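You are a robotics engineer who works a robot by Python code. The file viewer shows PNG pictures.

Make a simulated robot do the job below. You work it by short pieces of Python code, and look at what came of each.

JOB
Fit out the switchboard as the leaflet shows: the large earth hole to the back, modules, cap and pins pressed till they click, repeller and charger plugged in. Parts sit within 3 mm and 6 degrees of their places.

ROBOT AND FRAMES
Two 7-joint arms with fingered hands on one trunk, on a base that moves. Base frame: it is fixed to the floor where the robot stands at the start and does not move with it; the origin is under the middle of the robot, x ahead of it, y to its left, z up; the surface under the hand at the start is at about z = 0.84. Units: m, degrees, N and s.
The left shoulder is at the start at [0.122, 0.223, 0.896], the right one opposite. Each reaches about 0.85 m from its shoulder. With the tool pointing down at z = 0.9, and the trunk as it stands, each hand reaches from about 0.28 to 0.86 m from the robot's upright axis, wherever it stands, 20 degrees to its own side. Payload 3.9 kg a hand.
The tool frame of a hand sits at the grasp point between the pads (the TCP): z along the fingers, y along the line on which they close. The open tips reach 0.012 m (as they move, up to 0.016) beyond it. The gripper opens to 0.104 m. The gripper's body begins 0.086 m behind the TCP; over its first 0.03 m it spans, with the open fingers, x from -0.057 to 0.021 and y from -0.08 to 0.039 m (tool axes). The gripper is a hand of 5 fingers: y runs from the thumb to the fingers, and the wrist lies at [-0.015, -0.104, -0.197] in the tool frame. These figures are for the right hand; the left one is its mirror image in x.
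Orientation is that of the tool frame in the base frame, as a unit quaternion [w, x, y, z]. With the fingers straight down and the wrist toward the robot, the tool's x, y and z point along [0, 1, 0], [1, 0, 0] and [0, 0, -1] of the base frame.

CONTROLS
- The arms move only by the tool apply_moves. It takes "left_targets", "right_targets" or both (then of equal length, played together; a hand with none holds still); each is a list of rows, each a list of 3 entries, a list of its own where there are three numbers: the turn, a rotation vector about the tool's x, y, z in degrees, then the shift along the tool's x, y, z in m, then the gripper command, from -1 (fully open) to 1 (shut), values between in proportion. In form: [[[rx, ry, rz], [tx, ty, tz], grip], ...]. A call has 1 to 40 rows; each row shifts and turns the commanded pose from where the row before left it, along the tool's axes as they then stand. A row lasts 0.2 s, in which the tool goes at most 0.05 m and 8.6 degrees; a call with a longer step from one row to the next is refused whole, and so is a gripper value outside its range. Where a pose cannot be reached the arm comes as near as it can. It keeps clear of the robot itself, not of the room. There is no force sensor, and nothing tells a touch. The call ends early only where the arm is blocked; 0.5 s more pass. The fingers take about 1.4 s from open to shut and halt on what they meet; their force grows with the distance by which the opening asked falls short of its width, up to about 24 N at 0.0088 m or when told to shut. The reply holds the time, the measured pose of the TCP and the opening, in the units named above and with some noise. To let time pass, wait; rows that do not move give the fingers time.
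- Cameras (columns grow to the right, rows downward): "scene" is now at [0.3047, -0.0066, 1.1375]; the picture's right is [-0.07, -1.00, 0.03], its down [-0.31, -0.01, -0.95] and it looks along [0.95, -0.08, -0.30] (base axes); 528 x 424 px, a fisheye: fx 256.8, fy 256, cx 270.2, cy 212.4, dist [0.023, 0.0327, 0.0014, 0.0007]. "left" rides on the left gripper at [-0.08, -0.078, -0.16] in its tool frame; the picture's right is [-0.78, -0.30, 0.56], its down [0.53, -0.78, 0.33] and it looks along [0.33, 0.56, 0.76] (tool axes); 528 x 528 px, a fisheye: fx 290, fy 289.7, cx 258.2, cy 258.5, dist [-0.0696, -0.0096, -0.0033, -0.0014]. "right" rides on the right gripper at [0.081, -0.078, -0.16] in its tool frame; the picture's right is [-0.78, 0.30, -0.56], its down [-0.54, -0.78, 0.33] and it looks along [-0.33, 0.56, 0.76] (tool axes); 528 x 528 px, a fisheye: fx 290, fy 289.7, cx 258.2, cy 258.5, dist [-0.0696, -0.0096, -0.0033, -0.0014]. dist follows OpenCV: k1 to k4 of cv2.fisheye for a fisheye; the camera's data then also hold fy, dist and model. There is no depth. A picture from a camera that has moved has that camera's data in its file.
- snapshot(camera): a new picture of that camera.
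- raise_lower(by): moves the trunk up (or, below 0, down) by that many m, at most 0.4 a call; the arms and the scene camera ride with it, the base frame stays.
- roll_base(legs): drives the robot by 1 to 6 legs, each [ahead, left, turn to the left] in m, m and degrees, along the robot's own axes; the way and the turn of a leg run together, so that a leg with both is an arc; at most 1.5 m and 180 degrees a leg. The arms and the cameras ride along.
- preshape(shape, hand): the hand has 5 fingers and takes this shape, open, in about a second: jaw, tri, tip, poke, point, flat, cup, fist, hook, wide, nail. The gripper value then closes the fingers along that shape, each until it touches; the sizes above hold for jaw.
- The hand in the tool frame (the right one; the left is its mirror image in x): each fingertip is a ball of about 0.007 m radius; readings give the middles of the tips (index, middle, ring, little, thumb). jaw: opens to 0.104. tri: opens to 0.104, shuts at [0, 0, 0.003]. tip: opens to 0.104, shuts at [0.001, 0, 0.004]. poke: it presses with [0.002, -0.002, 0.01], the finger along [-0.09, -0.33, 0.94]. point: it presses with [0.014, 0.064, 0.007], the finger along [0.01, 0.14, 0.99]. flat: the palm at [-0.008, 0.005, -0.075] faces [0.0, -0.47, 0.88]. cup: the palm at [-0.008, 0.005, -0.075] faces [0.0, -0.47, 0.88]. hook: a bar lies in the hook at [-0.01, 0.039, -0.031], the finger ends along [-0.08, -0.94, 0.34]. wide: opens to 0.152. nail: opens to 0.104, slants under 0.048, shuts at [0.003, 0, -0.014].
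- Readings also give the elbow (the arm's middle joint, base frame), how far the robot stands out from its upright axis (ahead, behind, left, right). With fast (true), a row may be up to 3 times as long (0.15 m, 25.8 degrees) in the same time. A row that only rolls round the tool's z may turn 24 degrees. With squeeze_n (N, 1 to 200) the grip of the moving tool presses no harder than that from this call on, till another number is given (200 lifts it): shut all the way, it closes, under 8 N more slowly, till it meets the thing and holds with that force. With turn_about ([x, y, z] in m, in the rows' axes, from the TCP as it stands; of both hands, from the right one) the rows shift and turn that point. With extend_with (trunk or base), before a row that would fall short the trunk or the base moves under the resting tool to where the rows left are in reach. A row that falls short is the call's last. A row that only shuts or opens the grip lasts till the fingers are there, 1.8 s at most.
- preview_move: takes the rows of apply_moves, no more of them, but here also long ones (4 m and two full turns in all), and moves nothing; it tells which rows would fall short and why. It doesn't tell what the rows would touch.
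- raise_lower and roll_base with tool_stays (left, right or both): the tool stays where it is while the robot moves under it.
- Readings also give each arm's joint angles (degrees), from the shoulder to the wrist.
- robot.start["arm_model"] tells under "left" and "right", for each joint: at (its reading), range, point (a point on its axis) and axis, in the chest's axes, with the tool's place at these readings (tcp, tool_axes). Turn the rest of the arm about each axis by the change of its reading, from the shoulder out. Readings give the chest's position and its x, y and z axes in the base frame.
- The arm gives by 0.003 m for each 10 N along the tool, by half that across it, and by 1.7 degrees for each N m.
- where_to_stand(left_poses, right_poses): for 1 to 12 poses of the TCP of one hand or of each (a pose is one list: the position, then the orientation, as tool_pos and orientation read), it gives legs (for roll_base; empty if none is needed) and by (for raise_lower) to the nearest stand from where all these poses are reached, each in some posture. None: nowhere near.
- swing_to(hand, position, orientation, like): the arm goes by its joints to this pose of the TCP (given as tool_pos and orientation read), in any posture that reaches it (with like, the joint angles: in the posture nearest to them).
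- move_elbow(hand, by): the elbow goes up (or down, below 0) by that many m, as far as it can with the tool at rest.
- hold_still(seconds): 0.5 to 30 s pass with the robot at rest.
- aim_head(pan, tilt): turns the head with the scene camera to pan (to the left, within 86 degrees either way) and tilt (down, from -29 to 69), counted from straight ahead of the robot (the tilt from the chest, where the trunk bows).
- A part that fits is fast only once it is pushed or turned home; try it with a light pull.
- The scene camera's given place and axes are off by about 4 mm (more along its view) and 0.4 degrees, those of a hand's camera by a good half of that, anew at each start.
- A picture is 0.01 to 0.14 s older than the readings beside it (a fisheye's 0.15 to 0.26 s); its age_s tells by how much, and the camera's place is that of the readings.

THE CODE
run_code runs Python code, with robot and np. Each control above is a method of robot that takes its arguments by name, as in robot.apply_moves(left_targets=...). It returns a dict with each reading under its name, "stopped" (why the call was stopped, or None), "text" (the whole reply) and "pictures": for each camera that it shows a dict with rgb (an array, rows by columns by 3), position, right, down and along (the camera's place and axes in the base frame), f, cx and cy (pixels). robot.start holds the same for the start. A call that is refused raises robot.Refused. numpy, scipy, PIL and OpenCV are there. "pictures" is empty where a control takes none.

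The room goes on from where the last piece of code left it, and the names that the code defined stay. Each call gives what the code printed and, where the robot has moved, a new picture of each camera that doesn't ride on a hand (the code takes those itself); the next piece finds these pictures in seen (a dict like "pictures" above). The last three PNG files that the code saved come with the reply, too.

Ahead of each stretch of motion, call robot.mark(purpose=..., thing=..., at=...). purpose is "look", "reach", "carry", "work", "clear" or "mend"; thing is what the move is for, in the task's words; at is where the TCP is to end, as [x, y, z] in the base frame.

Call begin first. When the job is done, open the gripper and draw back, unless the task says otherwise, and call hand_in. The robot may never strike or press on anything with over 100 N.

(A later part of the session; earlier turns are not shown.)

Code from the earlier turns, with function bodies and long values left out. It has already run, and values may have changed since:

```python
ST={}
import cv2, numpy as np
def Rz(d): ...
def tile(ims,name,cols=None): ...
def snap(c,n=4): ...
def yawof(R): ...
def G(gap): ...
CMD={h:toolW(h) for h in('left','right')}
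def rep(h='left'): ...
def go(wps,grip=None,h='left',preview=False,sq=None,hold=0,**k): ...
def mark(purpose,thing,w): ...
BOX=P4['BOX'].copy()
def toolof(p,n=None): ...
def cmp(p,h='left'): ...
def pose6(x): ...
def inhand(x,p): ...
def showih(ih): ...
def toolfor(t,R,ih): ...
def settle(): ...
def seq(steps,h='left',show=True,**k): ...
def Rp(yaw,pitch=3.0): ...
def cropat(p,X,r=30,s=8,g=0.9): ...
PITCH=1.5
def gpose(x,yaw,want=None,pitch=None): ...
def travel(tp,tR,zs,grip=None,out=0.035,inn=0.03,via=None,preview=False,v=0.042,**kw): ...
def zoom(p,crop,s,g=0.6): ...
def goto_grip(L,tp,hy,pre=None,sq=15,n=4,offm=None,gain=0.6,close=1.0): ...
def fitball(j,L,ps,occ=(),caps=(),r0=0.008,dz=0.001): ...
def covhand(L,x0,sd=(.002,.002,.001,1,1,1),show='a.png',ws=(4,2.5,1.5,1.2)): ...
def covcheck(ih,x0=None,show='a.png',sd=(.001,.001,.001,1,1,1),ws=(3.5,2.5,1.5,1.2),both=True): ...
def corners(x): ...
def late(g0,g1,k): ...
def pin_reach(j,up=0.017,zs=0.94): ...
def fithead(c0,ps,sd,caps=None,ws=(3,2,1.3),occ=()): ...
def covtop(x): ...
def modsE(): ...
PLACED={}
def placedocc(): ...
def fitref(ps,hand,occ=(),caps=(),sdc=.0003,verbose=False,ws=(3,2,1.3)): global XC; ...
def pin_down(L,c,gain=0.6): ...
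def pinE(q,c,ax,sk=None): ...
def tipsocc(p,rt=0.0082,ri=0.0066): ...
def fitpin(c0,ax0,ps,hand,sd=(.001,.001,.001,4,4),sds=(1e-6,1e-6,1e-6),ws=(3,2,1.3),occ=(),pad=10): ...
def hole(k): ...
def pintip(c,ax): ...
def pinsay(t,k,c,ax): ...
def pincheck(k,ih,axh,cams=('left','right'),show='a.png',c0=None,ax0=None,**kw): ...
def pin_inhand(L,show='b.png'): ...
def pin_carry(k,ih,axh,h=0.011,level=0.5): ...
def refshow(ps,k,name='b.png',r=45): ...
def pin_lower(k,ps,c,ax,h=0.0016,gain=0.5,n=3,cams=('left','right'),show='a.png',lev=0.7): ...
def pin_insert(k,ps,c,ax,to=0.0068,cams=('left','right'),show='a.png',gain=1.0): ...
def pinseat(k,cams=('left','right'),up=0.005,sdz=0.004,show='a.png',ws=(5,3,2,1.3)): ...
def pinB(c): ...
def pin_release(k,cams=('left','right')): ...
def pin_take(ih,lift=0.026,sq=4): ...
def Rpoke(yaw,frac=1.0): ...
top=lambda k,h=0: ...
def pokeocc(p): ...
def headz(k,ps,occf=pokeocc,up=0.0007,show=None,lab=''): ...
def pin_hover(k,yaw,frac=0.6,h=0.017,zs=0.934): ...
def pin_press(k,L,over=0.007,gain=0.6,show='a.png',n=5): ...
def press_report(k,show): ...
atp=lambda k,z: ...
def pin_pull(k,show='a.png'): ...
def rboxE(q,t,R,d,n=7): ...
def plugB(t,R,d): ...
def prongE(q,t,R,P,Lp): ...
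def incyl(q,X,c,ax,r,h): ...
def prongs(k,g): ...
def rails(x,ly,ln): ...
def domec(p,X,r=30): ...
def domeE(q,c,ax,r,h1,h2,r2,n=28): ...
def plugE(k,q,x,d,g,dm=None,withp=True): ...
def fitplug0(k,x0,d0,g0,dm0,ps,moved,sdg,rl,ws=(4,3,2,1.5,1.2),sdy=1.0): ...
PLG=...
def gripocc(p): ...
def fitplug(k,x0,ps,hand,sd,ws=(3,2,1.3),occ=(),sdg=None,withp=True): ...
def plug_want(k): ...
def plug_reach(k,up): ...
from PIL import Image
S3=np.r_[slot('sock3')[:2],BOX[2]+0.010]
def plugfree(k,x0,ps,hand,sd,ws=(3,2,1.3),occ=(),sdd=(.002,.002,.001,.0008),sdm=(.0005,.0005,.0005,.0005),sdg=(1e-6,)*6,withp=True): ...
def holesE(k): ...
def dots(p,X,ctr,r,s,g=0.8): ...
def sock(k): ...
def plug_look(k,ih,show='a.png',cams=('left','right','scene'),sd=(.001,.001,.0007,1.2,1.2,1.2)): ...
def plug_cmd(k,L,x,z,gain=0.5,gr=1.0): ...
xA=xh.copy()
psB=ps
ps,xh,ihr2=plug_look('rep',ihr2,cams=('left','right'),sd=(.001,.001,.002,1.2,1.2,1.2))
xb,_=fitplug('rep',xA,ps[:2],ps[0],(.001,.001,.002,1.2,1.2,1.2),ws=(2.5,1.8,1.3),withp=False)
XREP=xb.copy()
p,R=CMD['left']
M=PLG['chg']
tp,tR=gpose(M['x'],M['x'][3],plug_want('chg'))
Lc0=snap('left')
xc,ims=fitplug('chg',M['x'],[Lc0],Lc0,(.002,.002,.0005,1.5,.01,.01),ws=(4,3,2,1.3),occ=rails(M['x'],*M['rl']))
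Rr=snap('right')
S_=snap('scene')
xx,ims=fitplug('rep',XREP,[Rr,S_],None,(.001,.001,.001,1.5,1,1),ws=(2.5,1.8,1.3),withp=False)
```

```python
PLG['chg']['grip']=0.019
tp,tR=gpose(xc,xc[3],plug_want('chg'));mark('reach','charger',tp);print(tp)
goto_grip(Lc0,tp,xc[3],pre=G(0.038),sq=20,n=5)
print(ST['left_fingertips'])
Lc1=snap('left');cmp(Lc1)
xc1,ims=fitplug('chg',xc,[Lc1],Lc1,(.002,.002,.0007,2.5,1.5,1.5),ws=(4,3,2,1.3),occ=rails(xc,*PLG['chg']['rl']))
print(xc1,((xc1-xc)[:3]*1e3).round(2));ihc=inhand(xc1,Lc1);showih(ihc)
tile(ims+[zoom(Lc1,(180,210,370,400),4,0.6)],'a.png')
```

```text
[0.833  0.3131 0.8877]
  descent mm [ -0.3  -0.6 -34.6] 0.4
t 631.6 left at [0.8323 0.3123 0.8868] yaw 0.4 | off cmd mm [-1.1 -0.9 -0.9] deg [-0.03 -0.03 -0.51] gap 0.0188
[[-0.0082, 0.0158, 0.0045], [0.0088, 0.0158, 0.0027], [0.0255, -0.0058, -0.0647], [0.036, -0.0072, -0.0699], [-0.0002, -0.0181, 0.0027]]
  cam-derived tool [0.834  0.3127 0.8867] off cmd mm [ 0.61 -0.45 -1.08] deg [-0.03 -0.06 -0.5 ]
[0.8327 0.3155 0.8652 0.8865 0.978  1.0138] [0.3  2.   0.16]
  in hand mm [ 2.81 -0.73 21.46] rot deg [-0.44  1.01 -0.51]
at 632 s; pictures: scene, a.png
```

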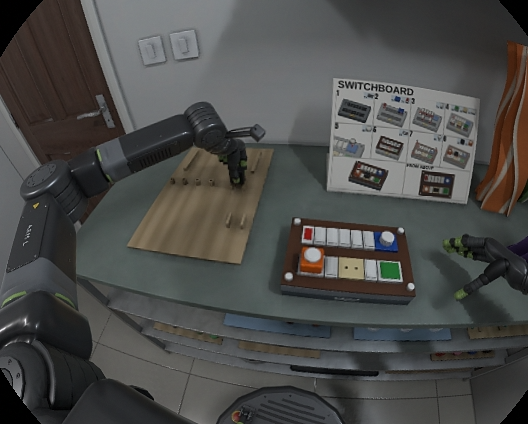

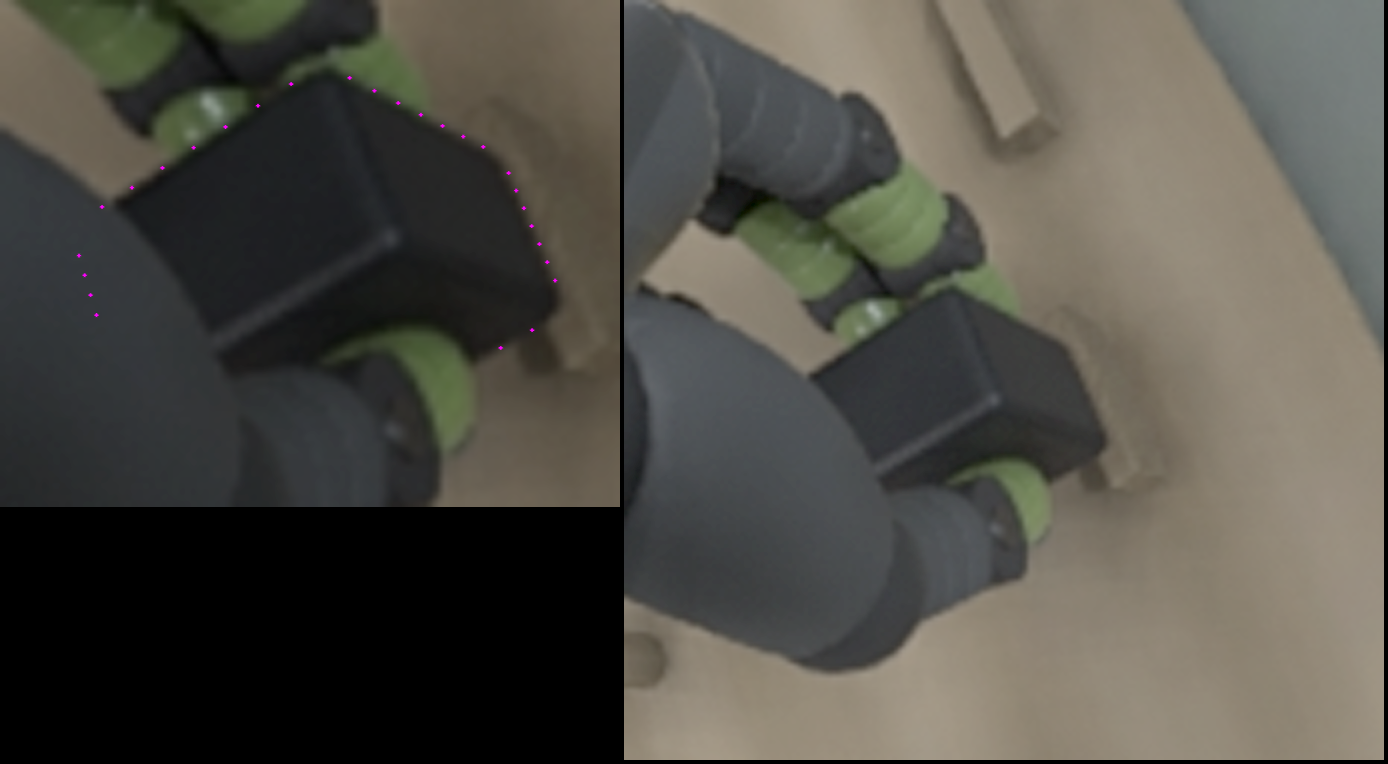

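```python
S2=sock('chg');print(S2)
ihc=(0.5*(ihc[0]+np.array([0.0010,-0.0005,0.0215])),ihc[1]);showih(ihc)
tp,tR=toolfor(S2+[0,0,0.0148+0.011],Rz(BOX[3]),ihc);print(tp,yawof(tR))
mark('carry','charger',tp-[0,0,0.0258])
travel(tp,tR,0.975,out=0.055,inn=0.035);settle();rep();print(ST['left_fingertips'])
ps,xh,ihc2=plug_look('chg',ihc,sd=(.002,.002,.001,2,2,2))
tile([dots(ps[1],holesE('sock2'),S2+[0,0,0.025],40,9,0.6),dots(ps[2],holesE('sock2'),S2+[0,0,0.02],30,12,0.6)],'b.png')
```

```text
[0.5811 0.0272 0.8893]
  in hand mm [ 1.91 -0.62 21.48] rot deg [-0.44  1.01 -0.51]
[0.5819 0.0256 0.9366] -0.5156760231293286
t 634.7 left at [0.5791 0.0231 0.9367] yaw -0.6 | off cmd mm [-2.8 -2.5  0.1] deg [ 0.17  0.34 -0.09] gap 0.0177
t 635.2 left at [0.5788 0.0228 0.937 ] yaw -0.8 | off cmd mm [-3.1 -2.8  0.4] deg [ 0.17  0.34 -0.25] gap 0.0181
[[-0.008, 0.0146, 0.0037], [0.0078, 0.0161, 0.0044], [0.0249, -0.0039, -0.0645], [0.0363, -0.0044, -0.0709], [0.0007, -0.0181, 0.0036]]
  ref pts [131, 167, 124] med [0.19, 0.19, 0.2] cover off [-0.13  0.76] -0.4
  cam-derived tool [0.5795 0.0241 0.9372] off cmd mm [-2.37 -1.53  0.56] deg [ 0.18  0.35 -0.15]
  pred off [-2.49 -1.46 26.37] [-0.15  0.18  0.35]
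  fit  off [-2.43 -0.01 25.74] [-2.15  0.2   0.39] tips [-2.53  0.04 10.94]
  in hand mm [ 3.36 -0.56 22.09] rot deg [-0.39  1.04  1.49]
at 635 s; pictures: scene, a.png, b.png
```

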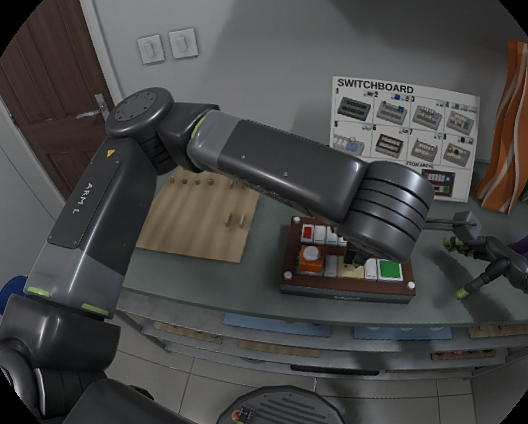

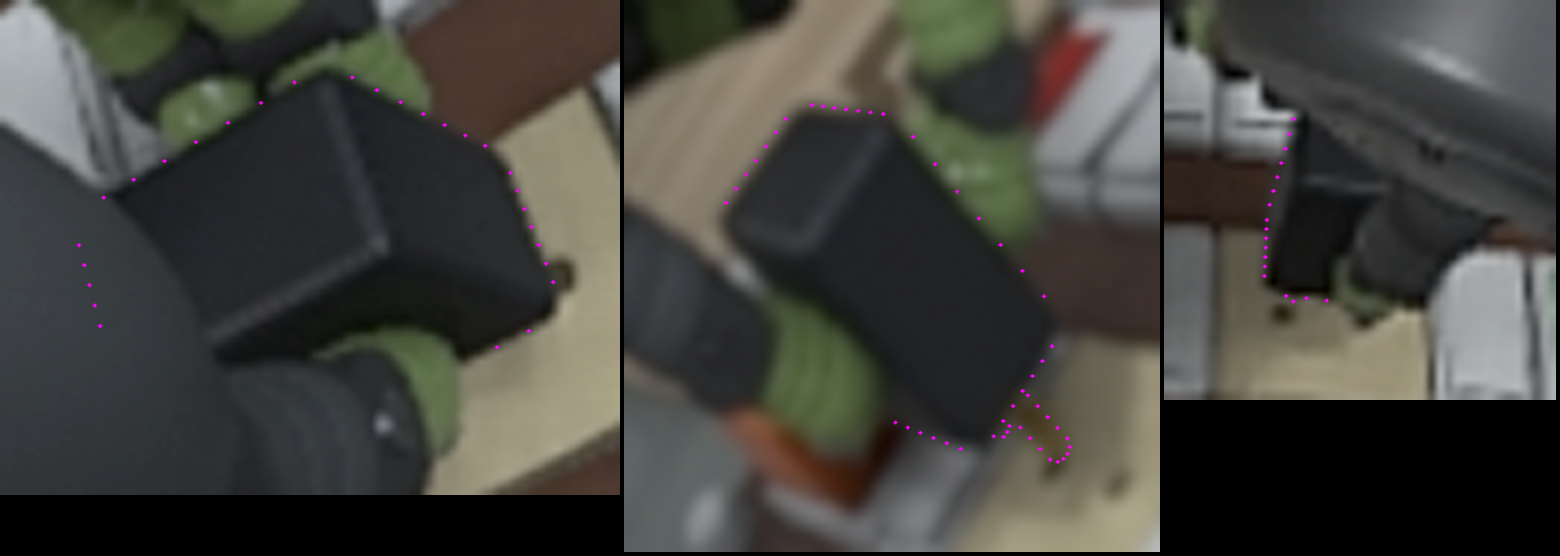

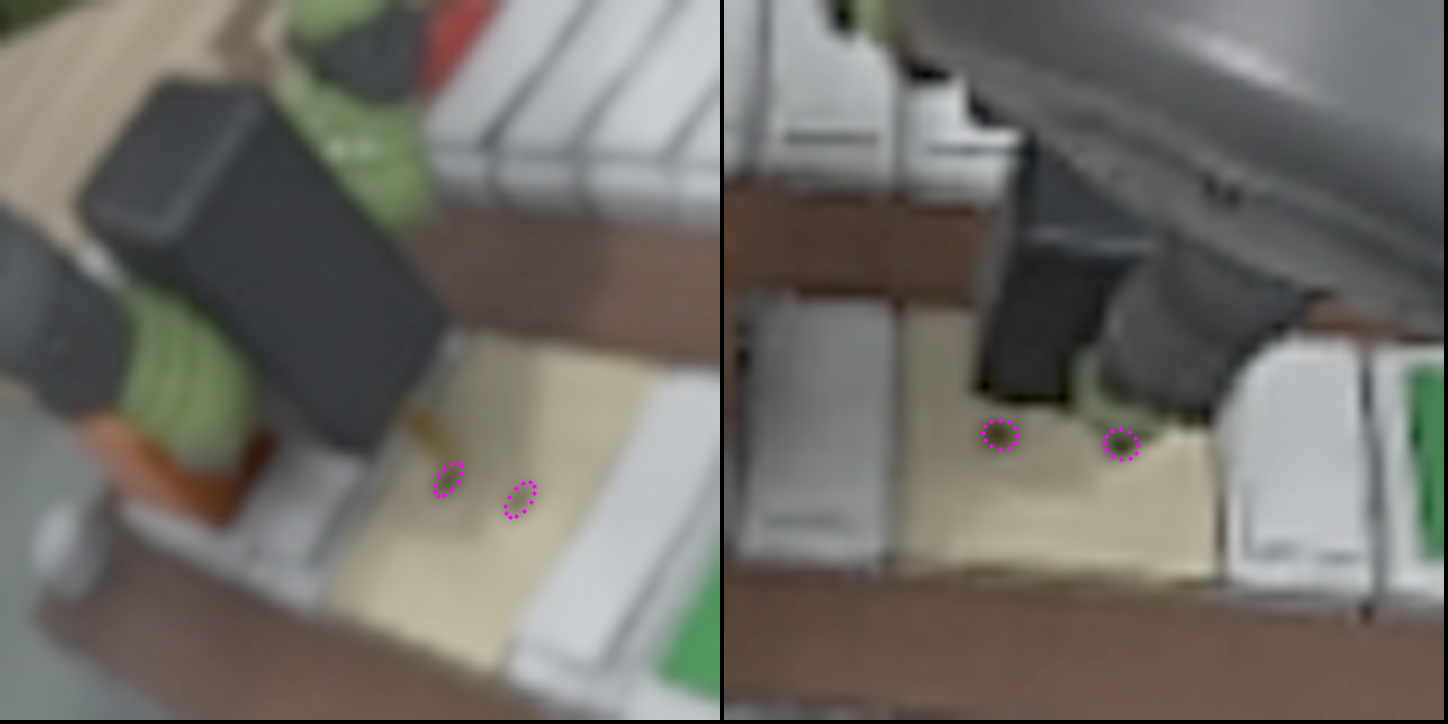

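```python
thb=[]
a_,R_=toolof(ps[0])
Pf,ims=plugfree('chg',xh,ps,ps[0],(.0015,.0015,.001,2,2,2),sdd=(.001,.001,.001,.0008),sdm=(1e-6,)*4)
Pf2,ims=plugfree('chg',xh,ps,ps[0],(.0015,.0015,.001,2,2,2),sdd=(.001,.001,.001,.0008),sdm=(1e-6,)*4,sdg=(.001,.0002,.0002,.001,1e-6,1e-6))
tile(ims,'a.png')
```

```text
x [578.81  27.15 915.11  -2.84   0.16   0.58] [0.22 0.23 0.3  0.76 0.59 0.56]
  d [23.4  37.19 41.28  2.76] [0.46 0.41 0.42 0.63]
  dm [15.  5.  3. 12.] [0. 0. 0. 0.]
  g [ 0.   9.5  2.  14.8 -0.   0. ] [0. 0. 0. 0. 0. 0.]
  med [0.12, 0.21, 0.18] [22, 50, 18]
  x [578.73  27.12 915.03  -2.69   0.05   0.84] [0.31 0.23 0.33 0.78 0.6  0.76]
  d [23.37 37.2  41.37  2.84] [0.48 0.41 0.45 0.65]
  dm [15.  5.  3. 12.] [0. 0. 0. 0.]
  g [ 0.25  9.51  2.   14.36  0.   -0.  ] [0.45 0.2  0.16 0.59 0.   0.  ]
  med [0.09, 0.14, 0.13] [22, 45, 16]
at 635 s; pictures: a.png
```

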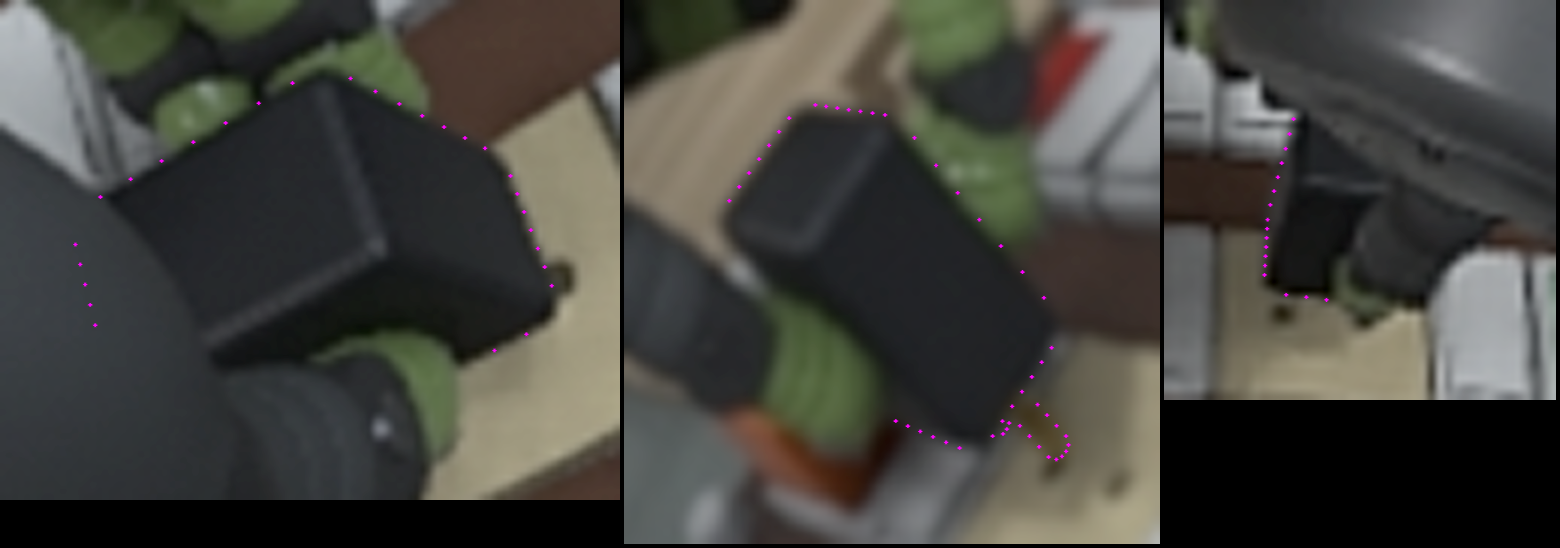

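```python
xh2=(xh+Pf['x'])/2;ihc=inhand(xh2,ps[0])
p1,R1=plug_cmd('chg',ps[0],xh2,0.002,gain=0.5)
seq([(p1,None,3,R1)],show=False);settle();rep()
ps,xh,ihc2=plug_look('chg',ihc)
tile([dots(ps[1],holesE('sock2'),S2+[0,0,0.01],25,14,0.6),dots(ps[2],holesE('sock2'),S2+[0,0,0.01],25,14,0.6)],'b.png')
```

```text
step mm [ 0.93 -1.05 -8.94] deg [-0.17 -0.49  2.49]
t 636.8 left at [0.5806 0.0234 0.9282] yaw 1.5 | off cmd mm [-2.3 -1.2  0.5] deg [ 0.09 -0.25 -0.44] gap 0.0183
  ref pts [127, 156, 104] med [0.2, 0.2, 0.2] cover off [-0.2   0.78] -0.39
  cam-derived tool [0.5812 0.0239 0.9282] off cmd mm [-1.68 -0.72  0.55] deg [ 0.08 -0.05 -0.25]
  pred off [-0.53 -0.39 16.81] [-0.11 -0.08 -0.41]
  fit  off [-0.46 -0.82 16.99] [ 0.14 -0.44 -0.5 ] tips [-0.33 -0.94  2.19]
  in hand mm [ 2.92 -0.45 21.88] rot deg [-0.38  0.66  1.58]
at 637 s; pictures: scene, a.png, b.png
```

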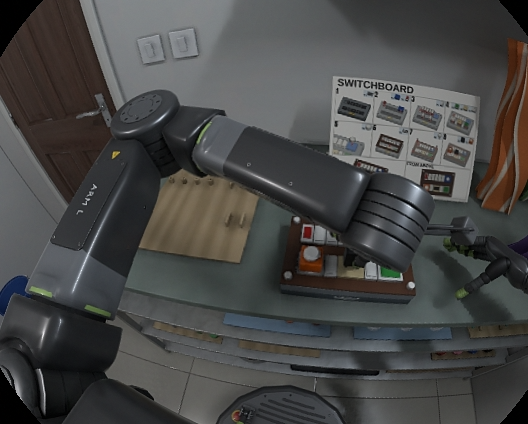

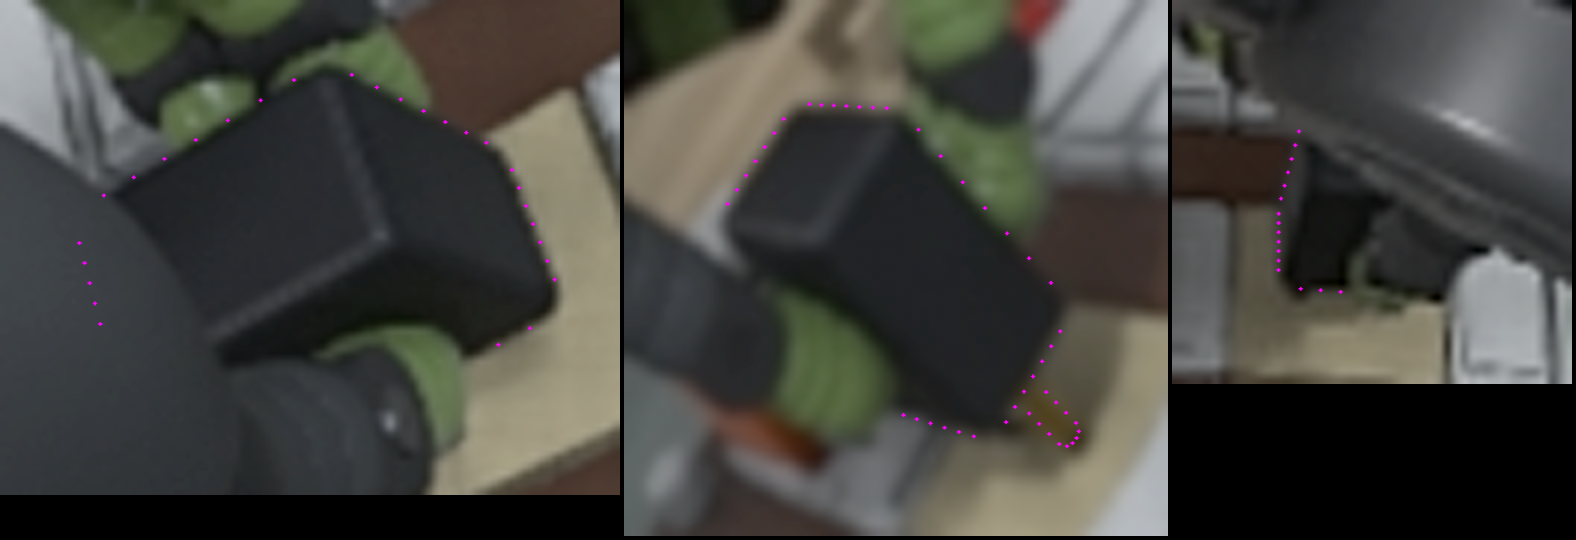

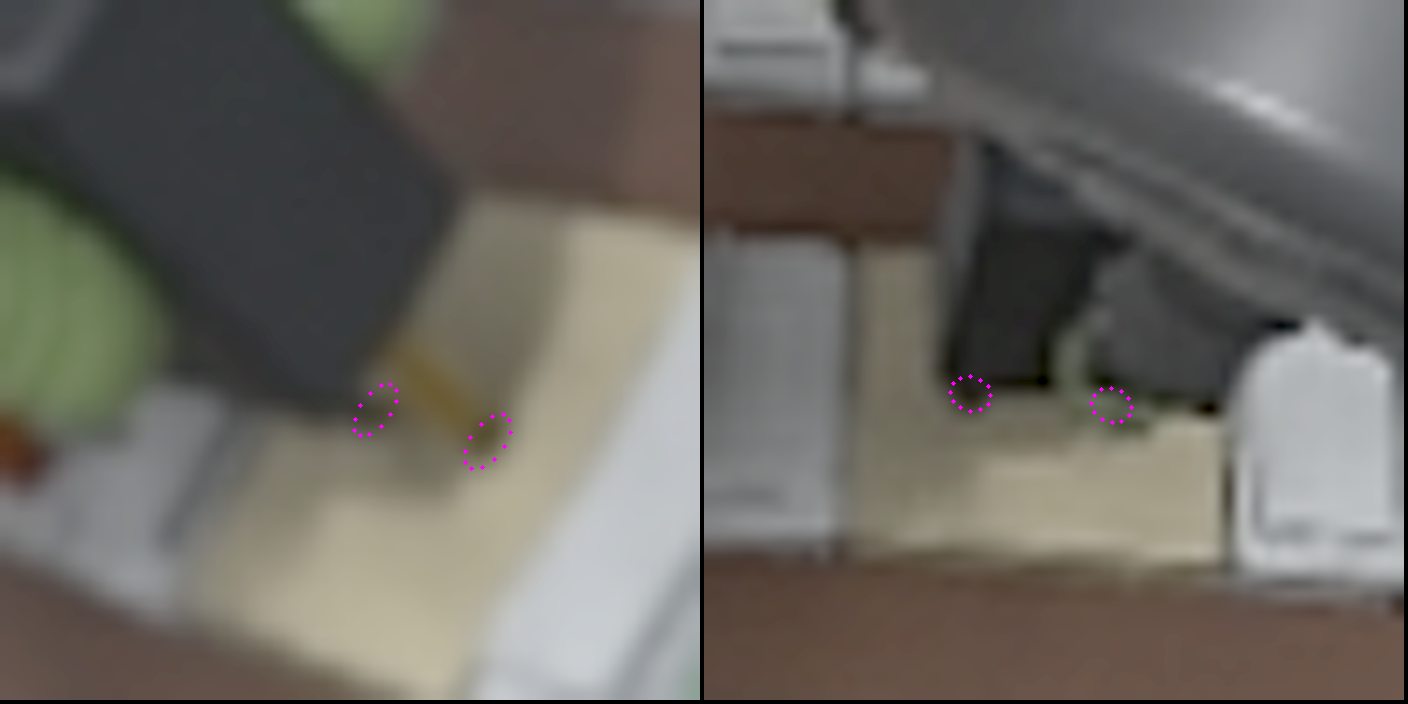

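```python
ihc=((ihc[0]+ihc2[0])/2,ihc2[1]);mark('work','charger',toolfor(S2,Rz(0),ihc)[0])
p,R=CMD['left']
seq([(p+[0.0002,0.0006,-0.0008],None,1),(p+[0.0001,0.0005,-0.0082],None,3)],show=False);settle();rep()
ps,xh,ihc2=plug_look('chg',ihc,cams=('left','right'),sd=(.001,.001,.0015,1.2,1.5,1.5))
tile([dots(ps[1],holesE('sock2'),S2+[0,0,0.01],25,14,0.6)],'b.png')
```

```text
t 638.5 left at [0.5822 0.0224 0.9207] yaw 1.5 | off cmd mm [-0.7 -2.7  1.2] deg [ 0.09 -0.25 -0.44] gap 0.0184
  ref pts [120, 148] med [0.2, 0.22] cover off [-0.22  0.82] -0.4
  cam-derived tool [0.5821 0.0232 0.9206] off cmd mm [-0.81 -1.92  1.1 ] deg [ 0.05 -0.11 -0.36]
  pred off [ 0.5  -1.31  9.25] [ 0.03 -0.47 -0.56]
  fit  off [ 0.19 -1.16 10.06] [-0.26  0.76 -0.02] tips [ 0.2  -0.96 -4.74]
  in hand mm [ 3.28 -0.77 21.14] rot deg [0.15 1.9  1.87]
at 638 s; pictures: scene, a.png, b.png
```

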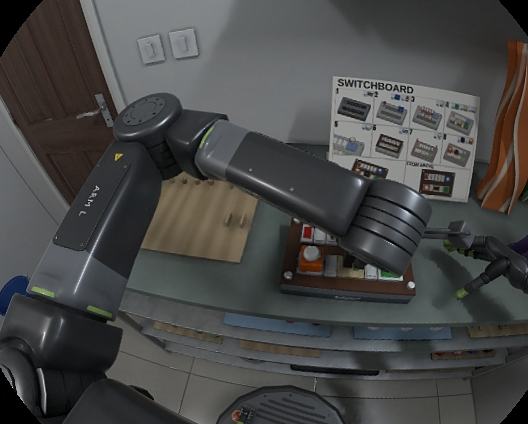

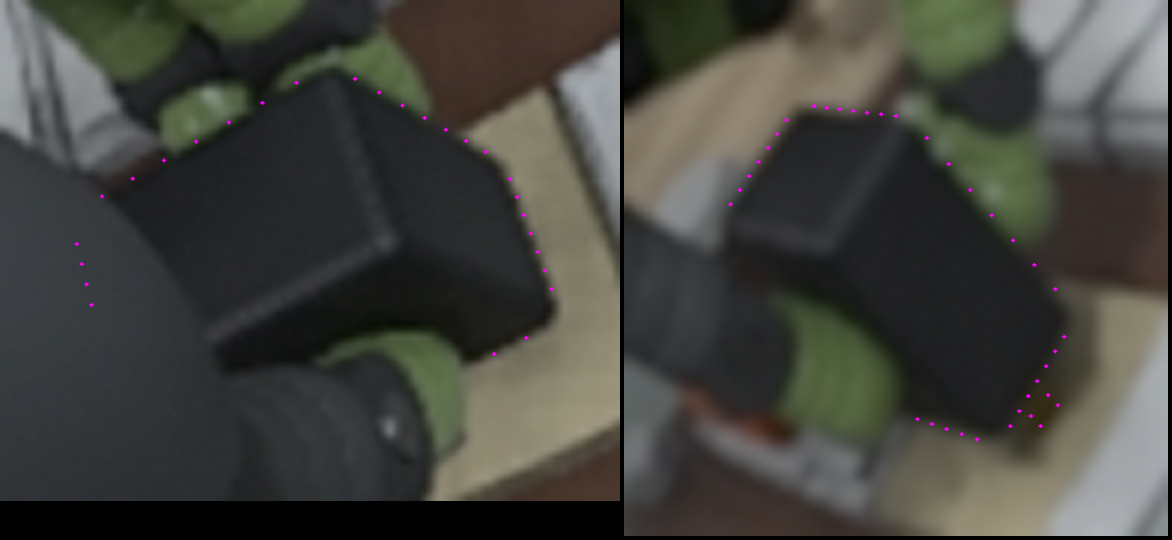

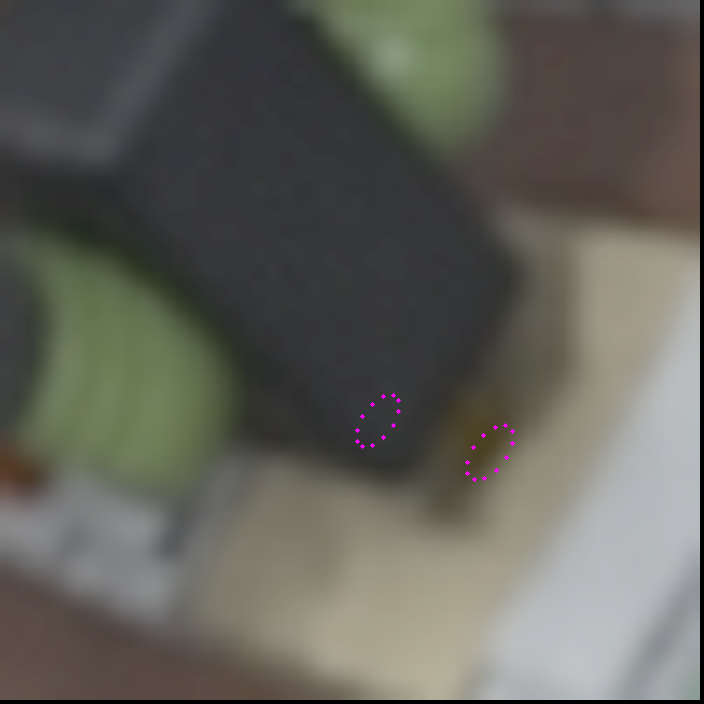

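```python
p,R=CMD['left'];ihc=ihc2
seq([(p+[-0.0002,0.0006,-0.016],None,6)],show=False,squeeze_n=24);settle();rep();print(ST['left_fingertips'])
ps,xh,ihc2=plug_look('chg',ihc,cams=('left','right'),sd=(.001,.001,.002,1.2,1.5,1.5))
tile([cropat(ps[1],S2+[0,0,0.015],35,10,0.6),zoom(ps[0],(180,210,370,400),4,0.6)],'b.png')
```

```text
t 640.4 left at [0.5826 0.0247 0.9108] yaw 1.7 | off cmd mm [-0.1 -1.   7.3] deg [-0.3  -0.39 -0.27] gap 0.0182
[[-0.0096, 0.0145, 0.0034], [0.0084, 0.0151, 0.0034], [0.0249, -0.0039, -0.0645], [0.0363, -0.0044, -0.0709], [-0.0003, -0.0184, 0.0021]]
  ref pts [115, 143] med [0.19, 0.17] cover off [-0.3  0.8] -0.35
  cam-derived tool [0.5821 0.0248 0.9098] off cmd mm [-0.67 -0.88  6.39] deg [-0.16 -0.42 -0.21]
  pred off [ 0.25  0.39 -0.67] [-0.11  0.54 -0.33]
  fit  off [ 0.06 -0.51  0.36] [-0.07  0.14 -0.53] tips [  0.2   -0.48 -14.44]
  in hand mm [ 2.36 -0.98 20.14] rot deg [-0.05  1.49  1.82]
at 640 s; pictures: scene, a.png, b.png
```

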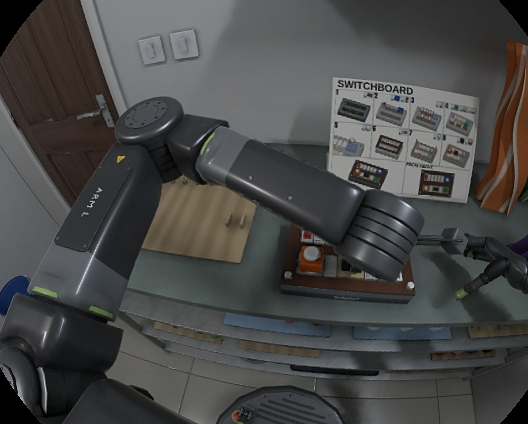

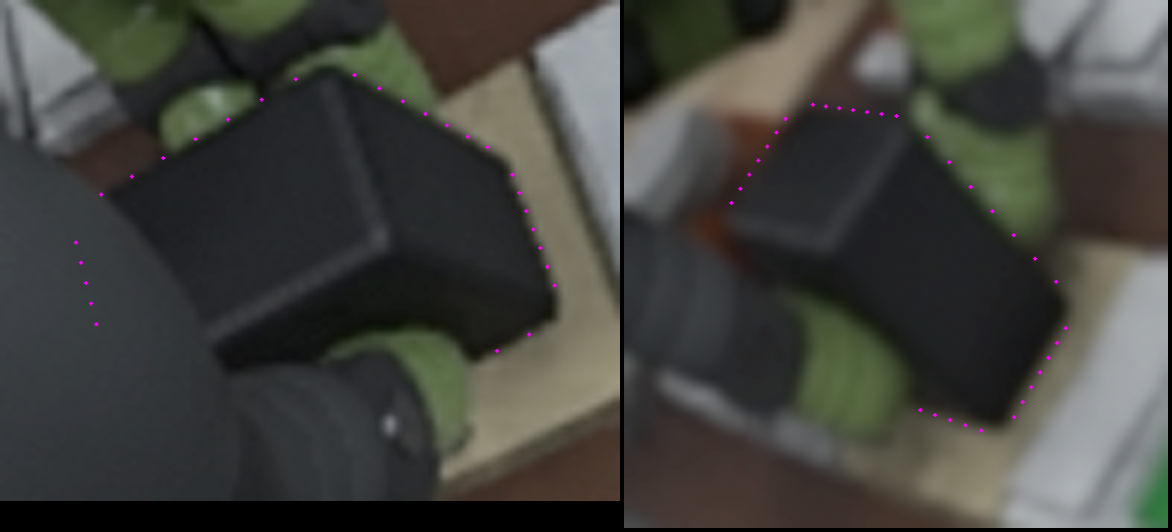

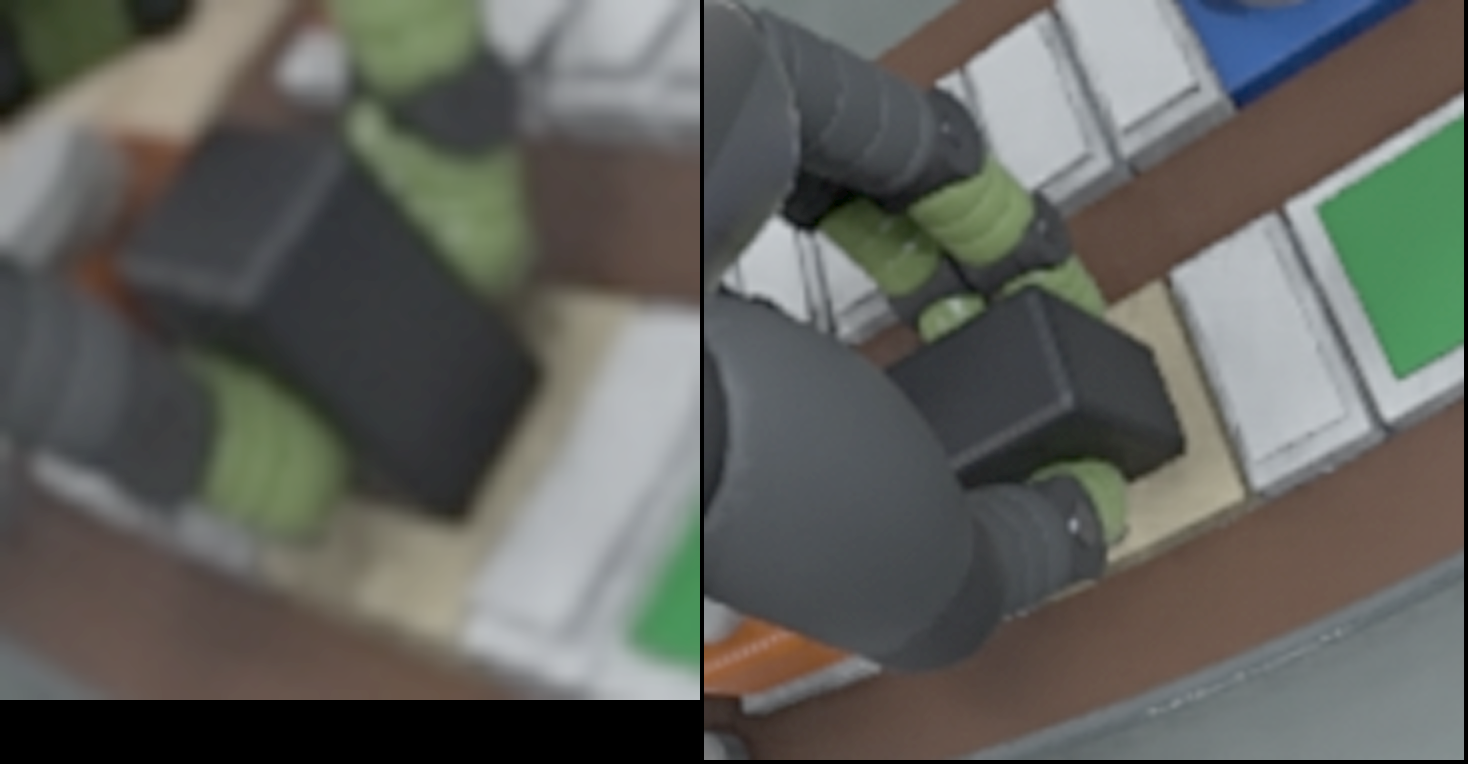

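```python
p,R=CMD['left'];xB=xh.copy();psB=ps
seq([(np.r_[p[:2],0.9124],None,4)],show=False);settle();rep();print(ST['left_fingertips'])
ps,xh,ihc2=plug_look('chg',ihc2,cams=('left','right'),sd=(.001,.001,.002,1.2,1.2,1.2))
xb,_=fitplug('chg',xB,ps[:2],ps[0],(.001,.001,.002,1.2,1.2,1.2),ws=(2.5,1.8,1.3),withp=False)
print(((xb[:3]-S2)*1e3).round(2),xb[3:].round(2))
tile([cropat(psB[1],S2+[0,0,0.015],30,12,0.6),cropat(ps[1],S2+[0,0,0.015],30,12,0.6)],'b.png')
```

```text
t 642.0 left at [0.5823 0.0254 0.9121] yaw 1.5 | off cmd mm [-0.5 -0.3 -0.3] deg [ 0.23 -0.06 -0.44] gap 0.0173
[[-0.0091, 0.0145, 0.0039], [0.0084, 0.0151, 0.0034], [0.0249, -0.0039, -0.0645], [0.0363, -0.0044, -0.0709], [0.0003, -0.0176, 0.0038]]
  ref pts [117, 138] med [0.21, 0.2] cover off [-0.31  0.84] -0.38
  cam-derived tool [0.5823 0.0251 0.9111] off cmd mm [-0.48 -0.64 -1.29] deg [ 0.28 -0.06 -0.37]
  pred off [ 0.13 -0.11  1.64] [-0.23  0.58 -0.17]
  fit  off [-0.06 -0.58  0.8 ] [ 0.02  0.18 -0.38] tips [  0.04  -0.53 -14.  ]
  in hand mm [ 1.91 -1.18 20.99] rot deg [-0.25  1.09  1.58]
[-0.03 -0.61  0.77] [ 0.02  0.01 -0.39]
at 642 s; pictures: scene, a.png, b.png
```

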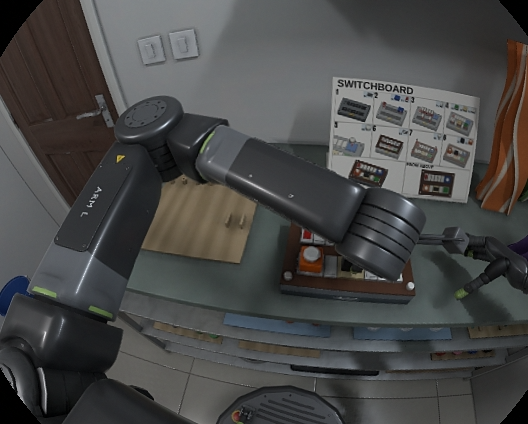

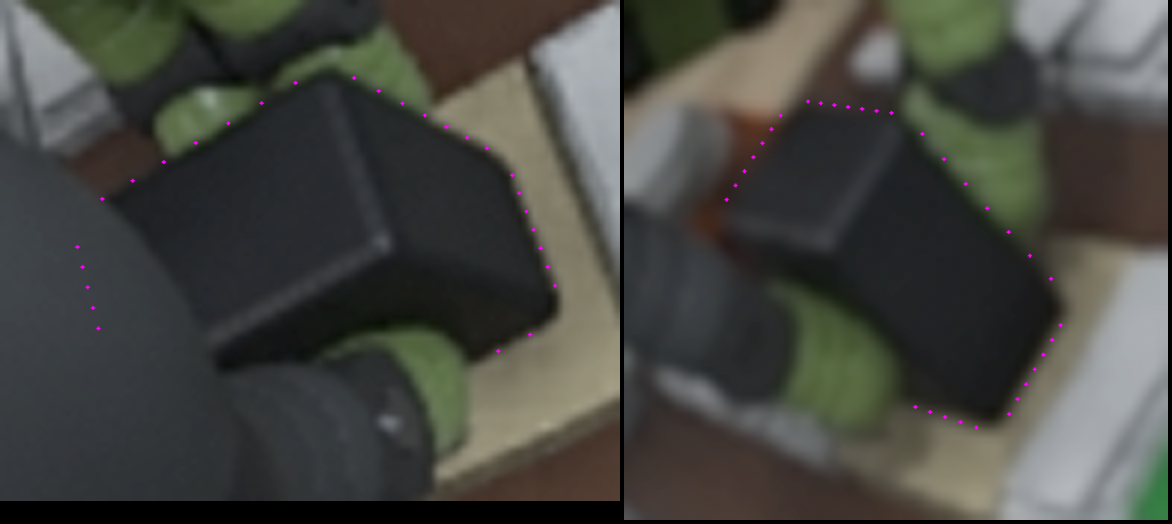

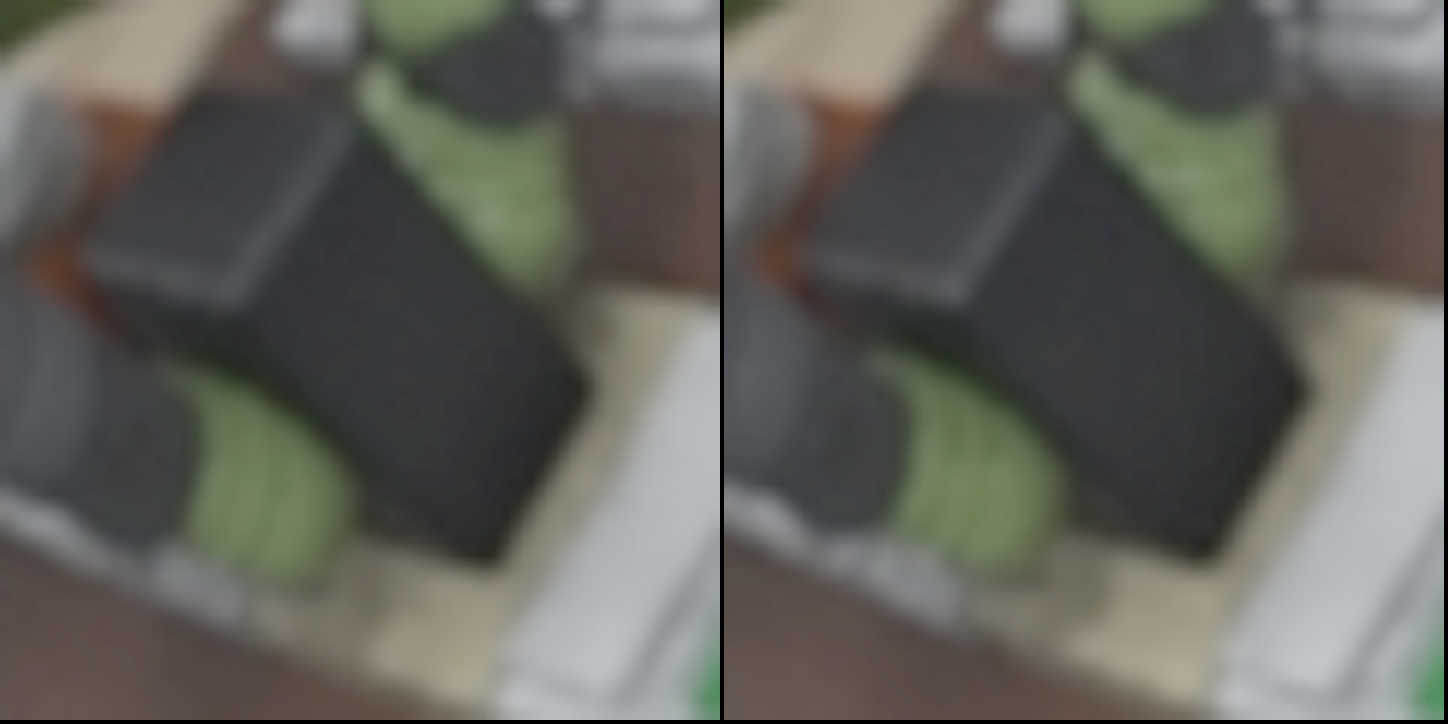

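```python
p,R=CMD['left'];psC=ps
seq([(p+[0,0,0.0016],None,2)],show=False);settle();rep();print(ST['left_fingertips'])
ps,xh,ihc2=plug_look('chg',ihc2,cams=('left','right'),sd=(.001,.001,.002,1.2,1.2,1.2))
xb,_=fitplug('chg',xB,ps[:2],ps[0],(.001,.001,.002,1.2,1.2,1.2),ws=(2.5,1.8,1.3),withp=False)
print(((xb[:3]-S2)*1e3).round(2),xb[3:].round(2))
tile([cropat(psB[1],S2+[0,0,0.015],30,12,0.6),cropat(ps[1],S2+[0,0,0.015],30,12,0.6)],'b.png')
```

```text
t 643.0 left at [0.5824 0.0254 0.9122] yaw 1.5 | off cmd mm [-0.3 -0.3 -1.8] deg [ 0.13  0.   -0.44] gap 0.0173
[[-0.0091, 0.0145, 0.0039], [0.0084, 0.0151, 0.0034], [0.0249, -0.0039, -0.0645], [0.0363, -0.0044, -0.0709], [0.0003, -0.0176, 0.0038]]
  ref pts [120, 139] med [0.22, 0.18] cover off [-0.29  0.86] -0.4
  cam-derived tool [0.5823 0.025  0.9113] off cmd mm [-0.45 -0.69 -2.71] deg [ 0.26 -0.06 -0.37]
  pred off [-0.04 -0.63  0.99] [ 0.02  0.17 -0.37]
  fit  off [-0.15 -0.59  0.69] [ 0.01  0.01 -0.2 ] tips [ -0.1   -0.59 -14.11]
  in hand mm [ 1.96 -1.29 21.29] rot deg [-0.07  0.94  1.59]
[-0.1  -0.58  0.65] [-0.05  0.   -0.24]
at 643 s; pictures: scene, a.png, b.png
```

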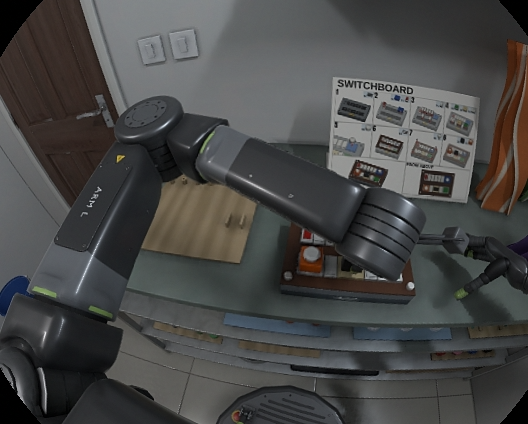

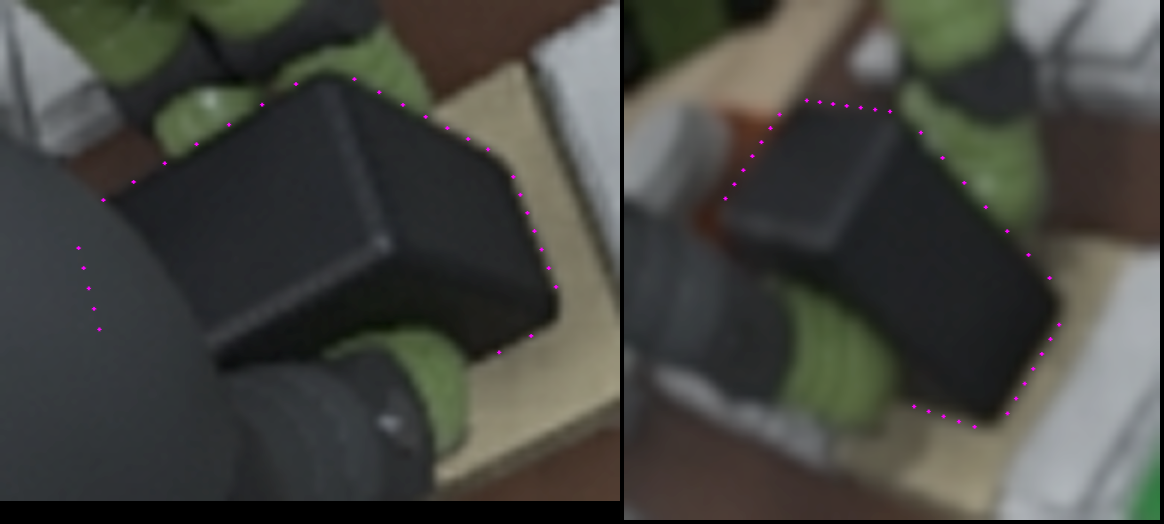

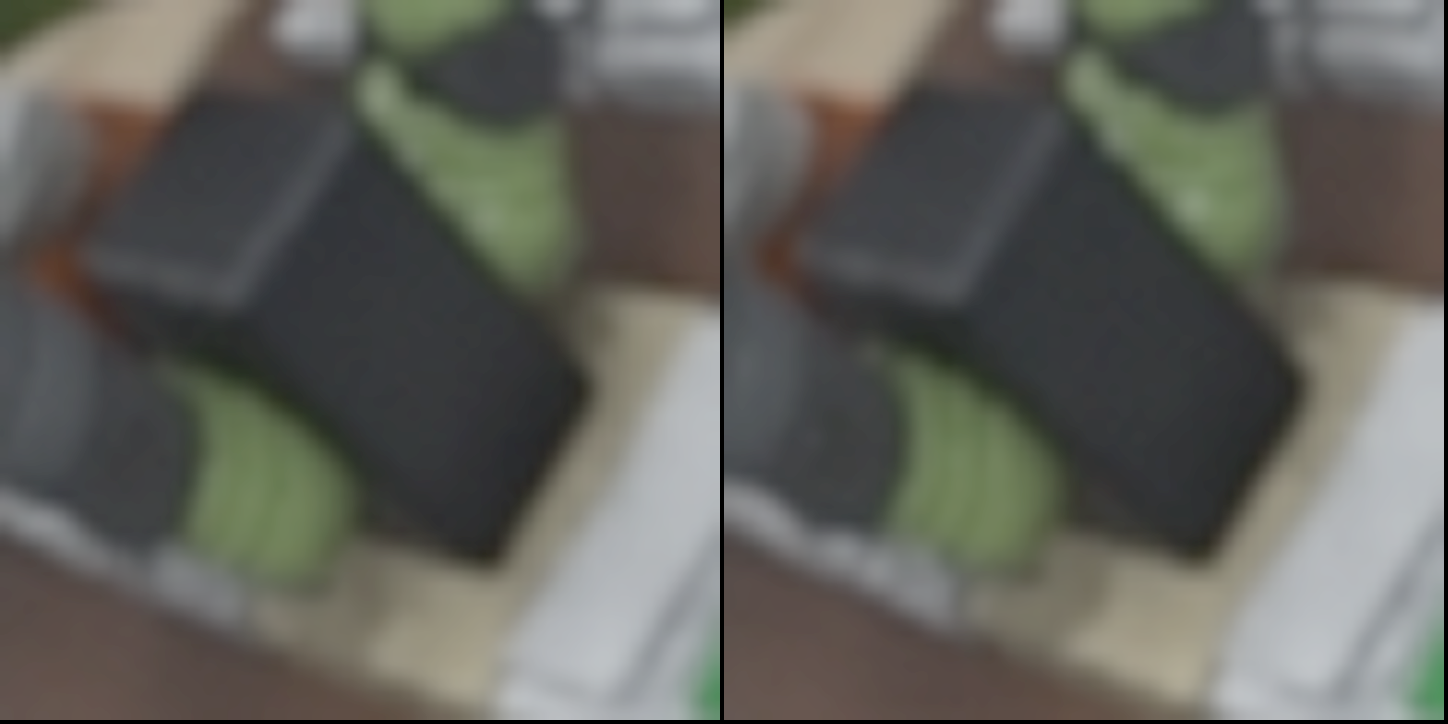

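```python
XCHG=xb.copy();PLACED['chg']=plugB(*pose6(XCHG),PLG['chg']['d'])
p,R=CMD['left'];end=np.array([0.60,0.27,0.99]);mark('clear','charger',end)
wps=[(p+[0,0,0.068],R),(end,Rp(0,PITCH))]
t=go(wps,preview=True,v=0.042,rnd=0.025);print(t[:200]);assert t.startswith('every row')
seq([(p-[0,0,0.002],None,1),(None,G(0.050),1)],show=False,squeeze_n=200);print(ST['left_fingertips']);assert ST['left_fingertips'][4][1]<-0.026 and min(ST['left_fingertips'][0][1],ST['left_fingertips'][1][1])>0.025
go(wps,grip=-1.0,v=0.042,rnd=0.025);settle();rep()
F=[snap('left'),snap('right'),snap('scene')]
for p_,n in zip(F,'abc'): Image.fromarray(p_['rgb']).resize((p_['rgb'].shape[1]*2,p_['rgb'].shape[0]*2),Image.LANCZOS).save(n+'.png')
```

```text
every row is in reach
left fingertips at the last pose, as now bent (base frame): [[0.662, 0.088, 0.985], [0.667, 0.104, 0.985], [0.655, 0.125, 1.054], [0.657, 0.137, 1.061], [0.633, 0.105, 0.987]]
[[-0.0089, 0.0323, 0.0037], [0.0074, 0.0323, 0.0041], [0.0255, -0.0069, -0.056], [0.0366, -0.0092, -0.0624], [-0.0002, -0.0335, 0.0031]]
t 648.7 left at [0.5984 0.2704 0.9903] yaw -0.0 | off cmd mm [-1.6  0.4  0.3] deg [ 0.26  0.17 -0.03] gap 0.0984
t 649.2 left at [0.5984 0.2704 0.9903] yaw -0.0 | off cmd mm [-1.6  0.4  0.3] deg [ 0.26  0.17 -0.03] gap 0.0984
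at 649 s; pictures: scene, a.png, b.png, c.png
```

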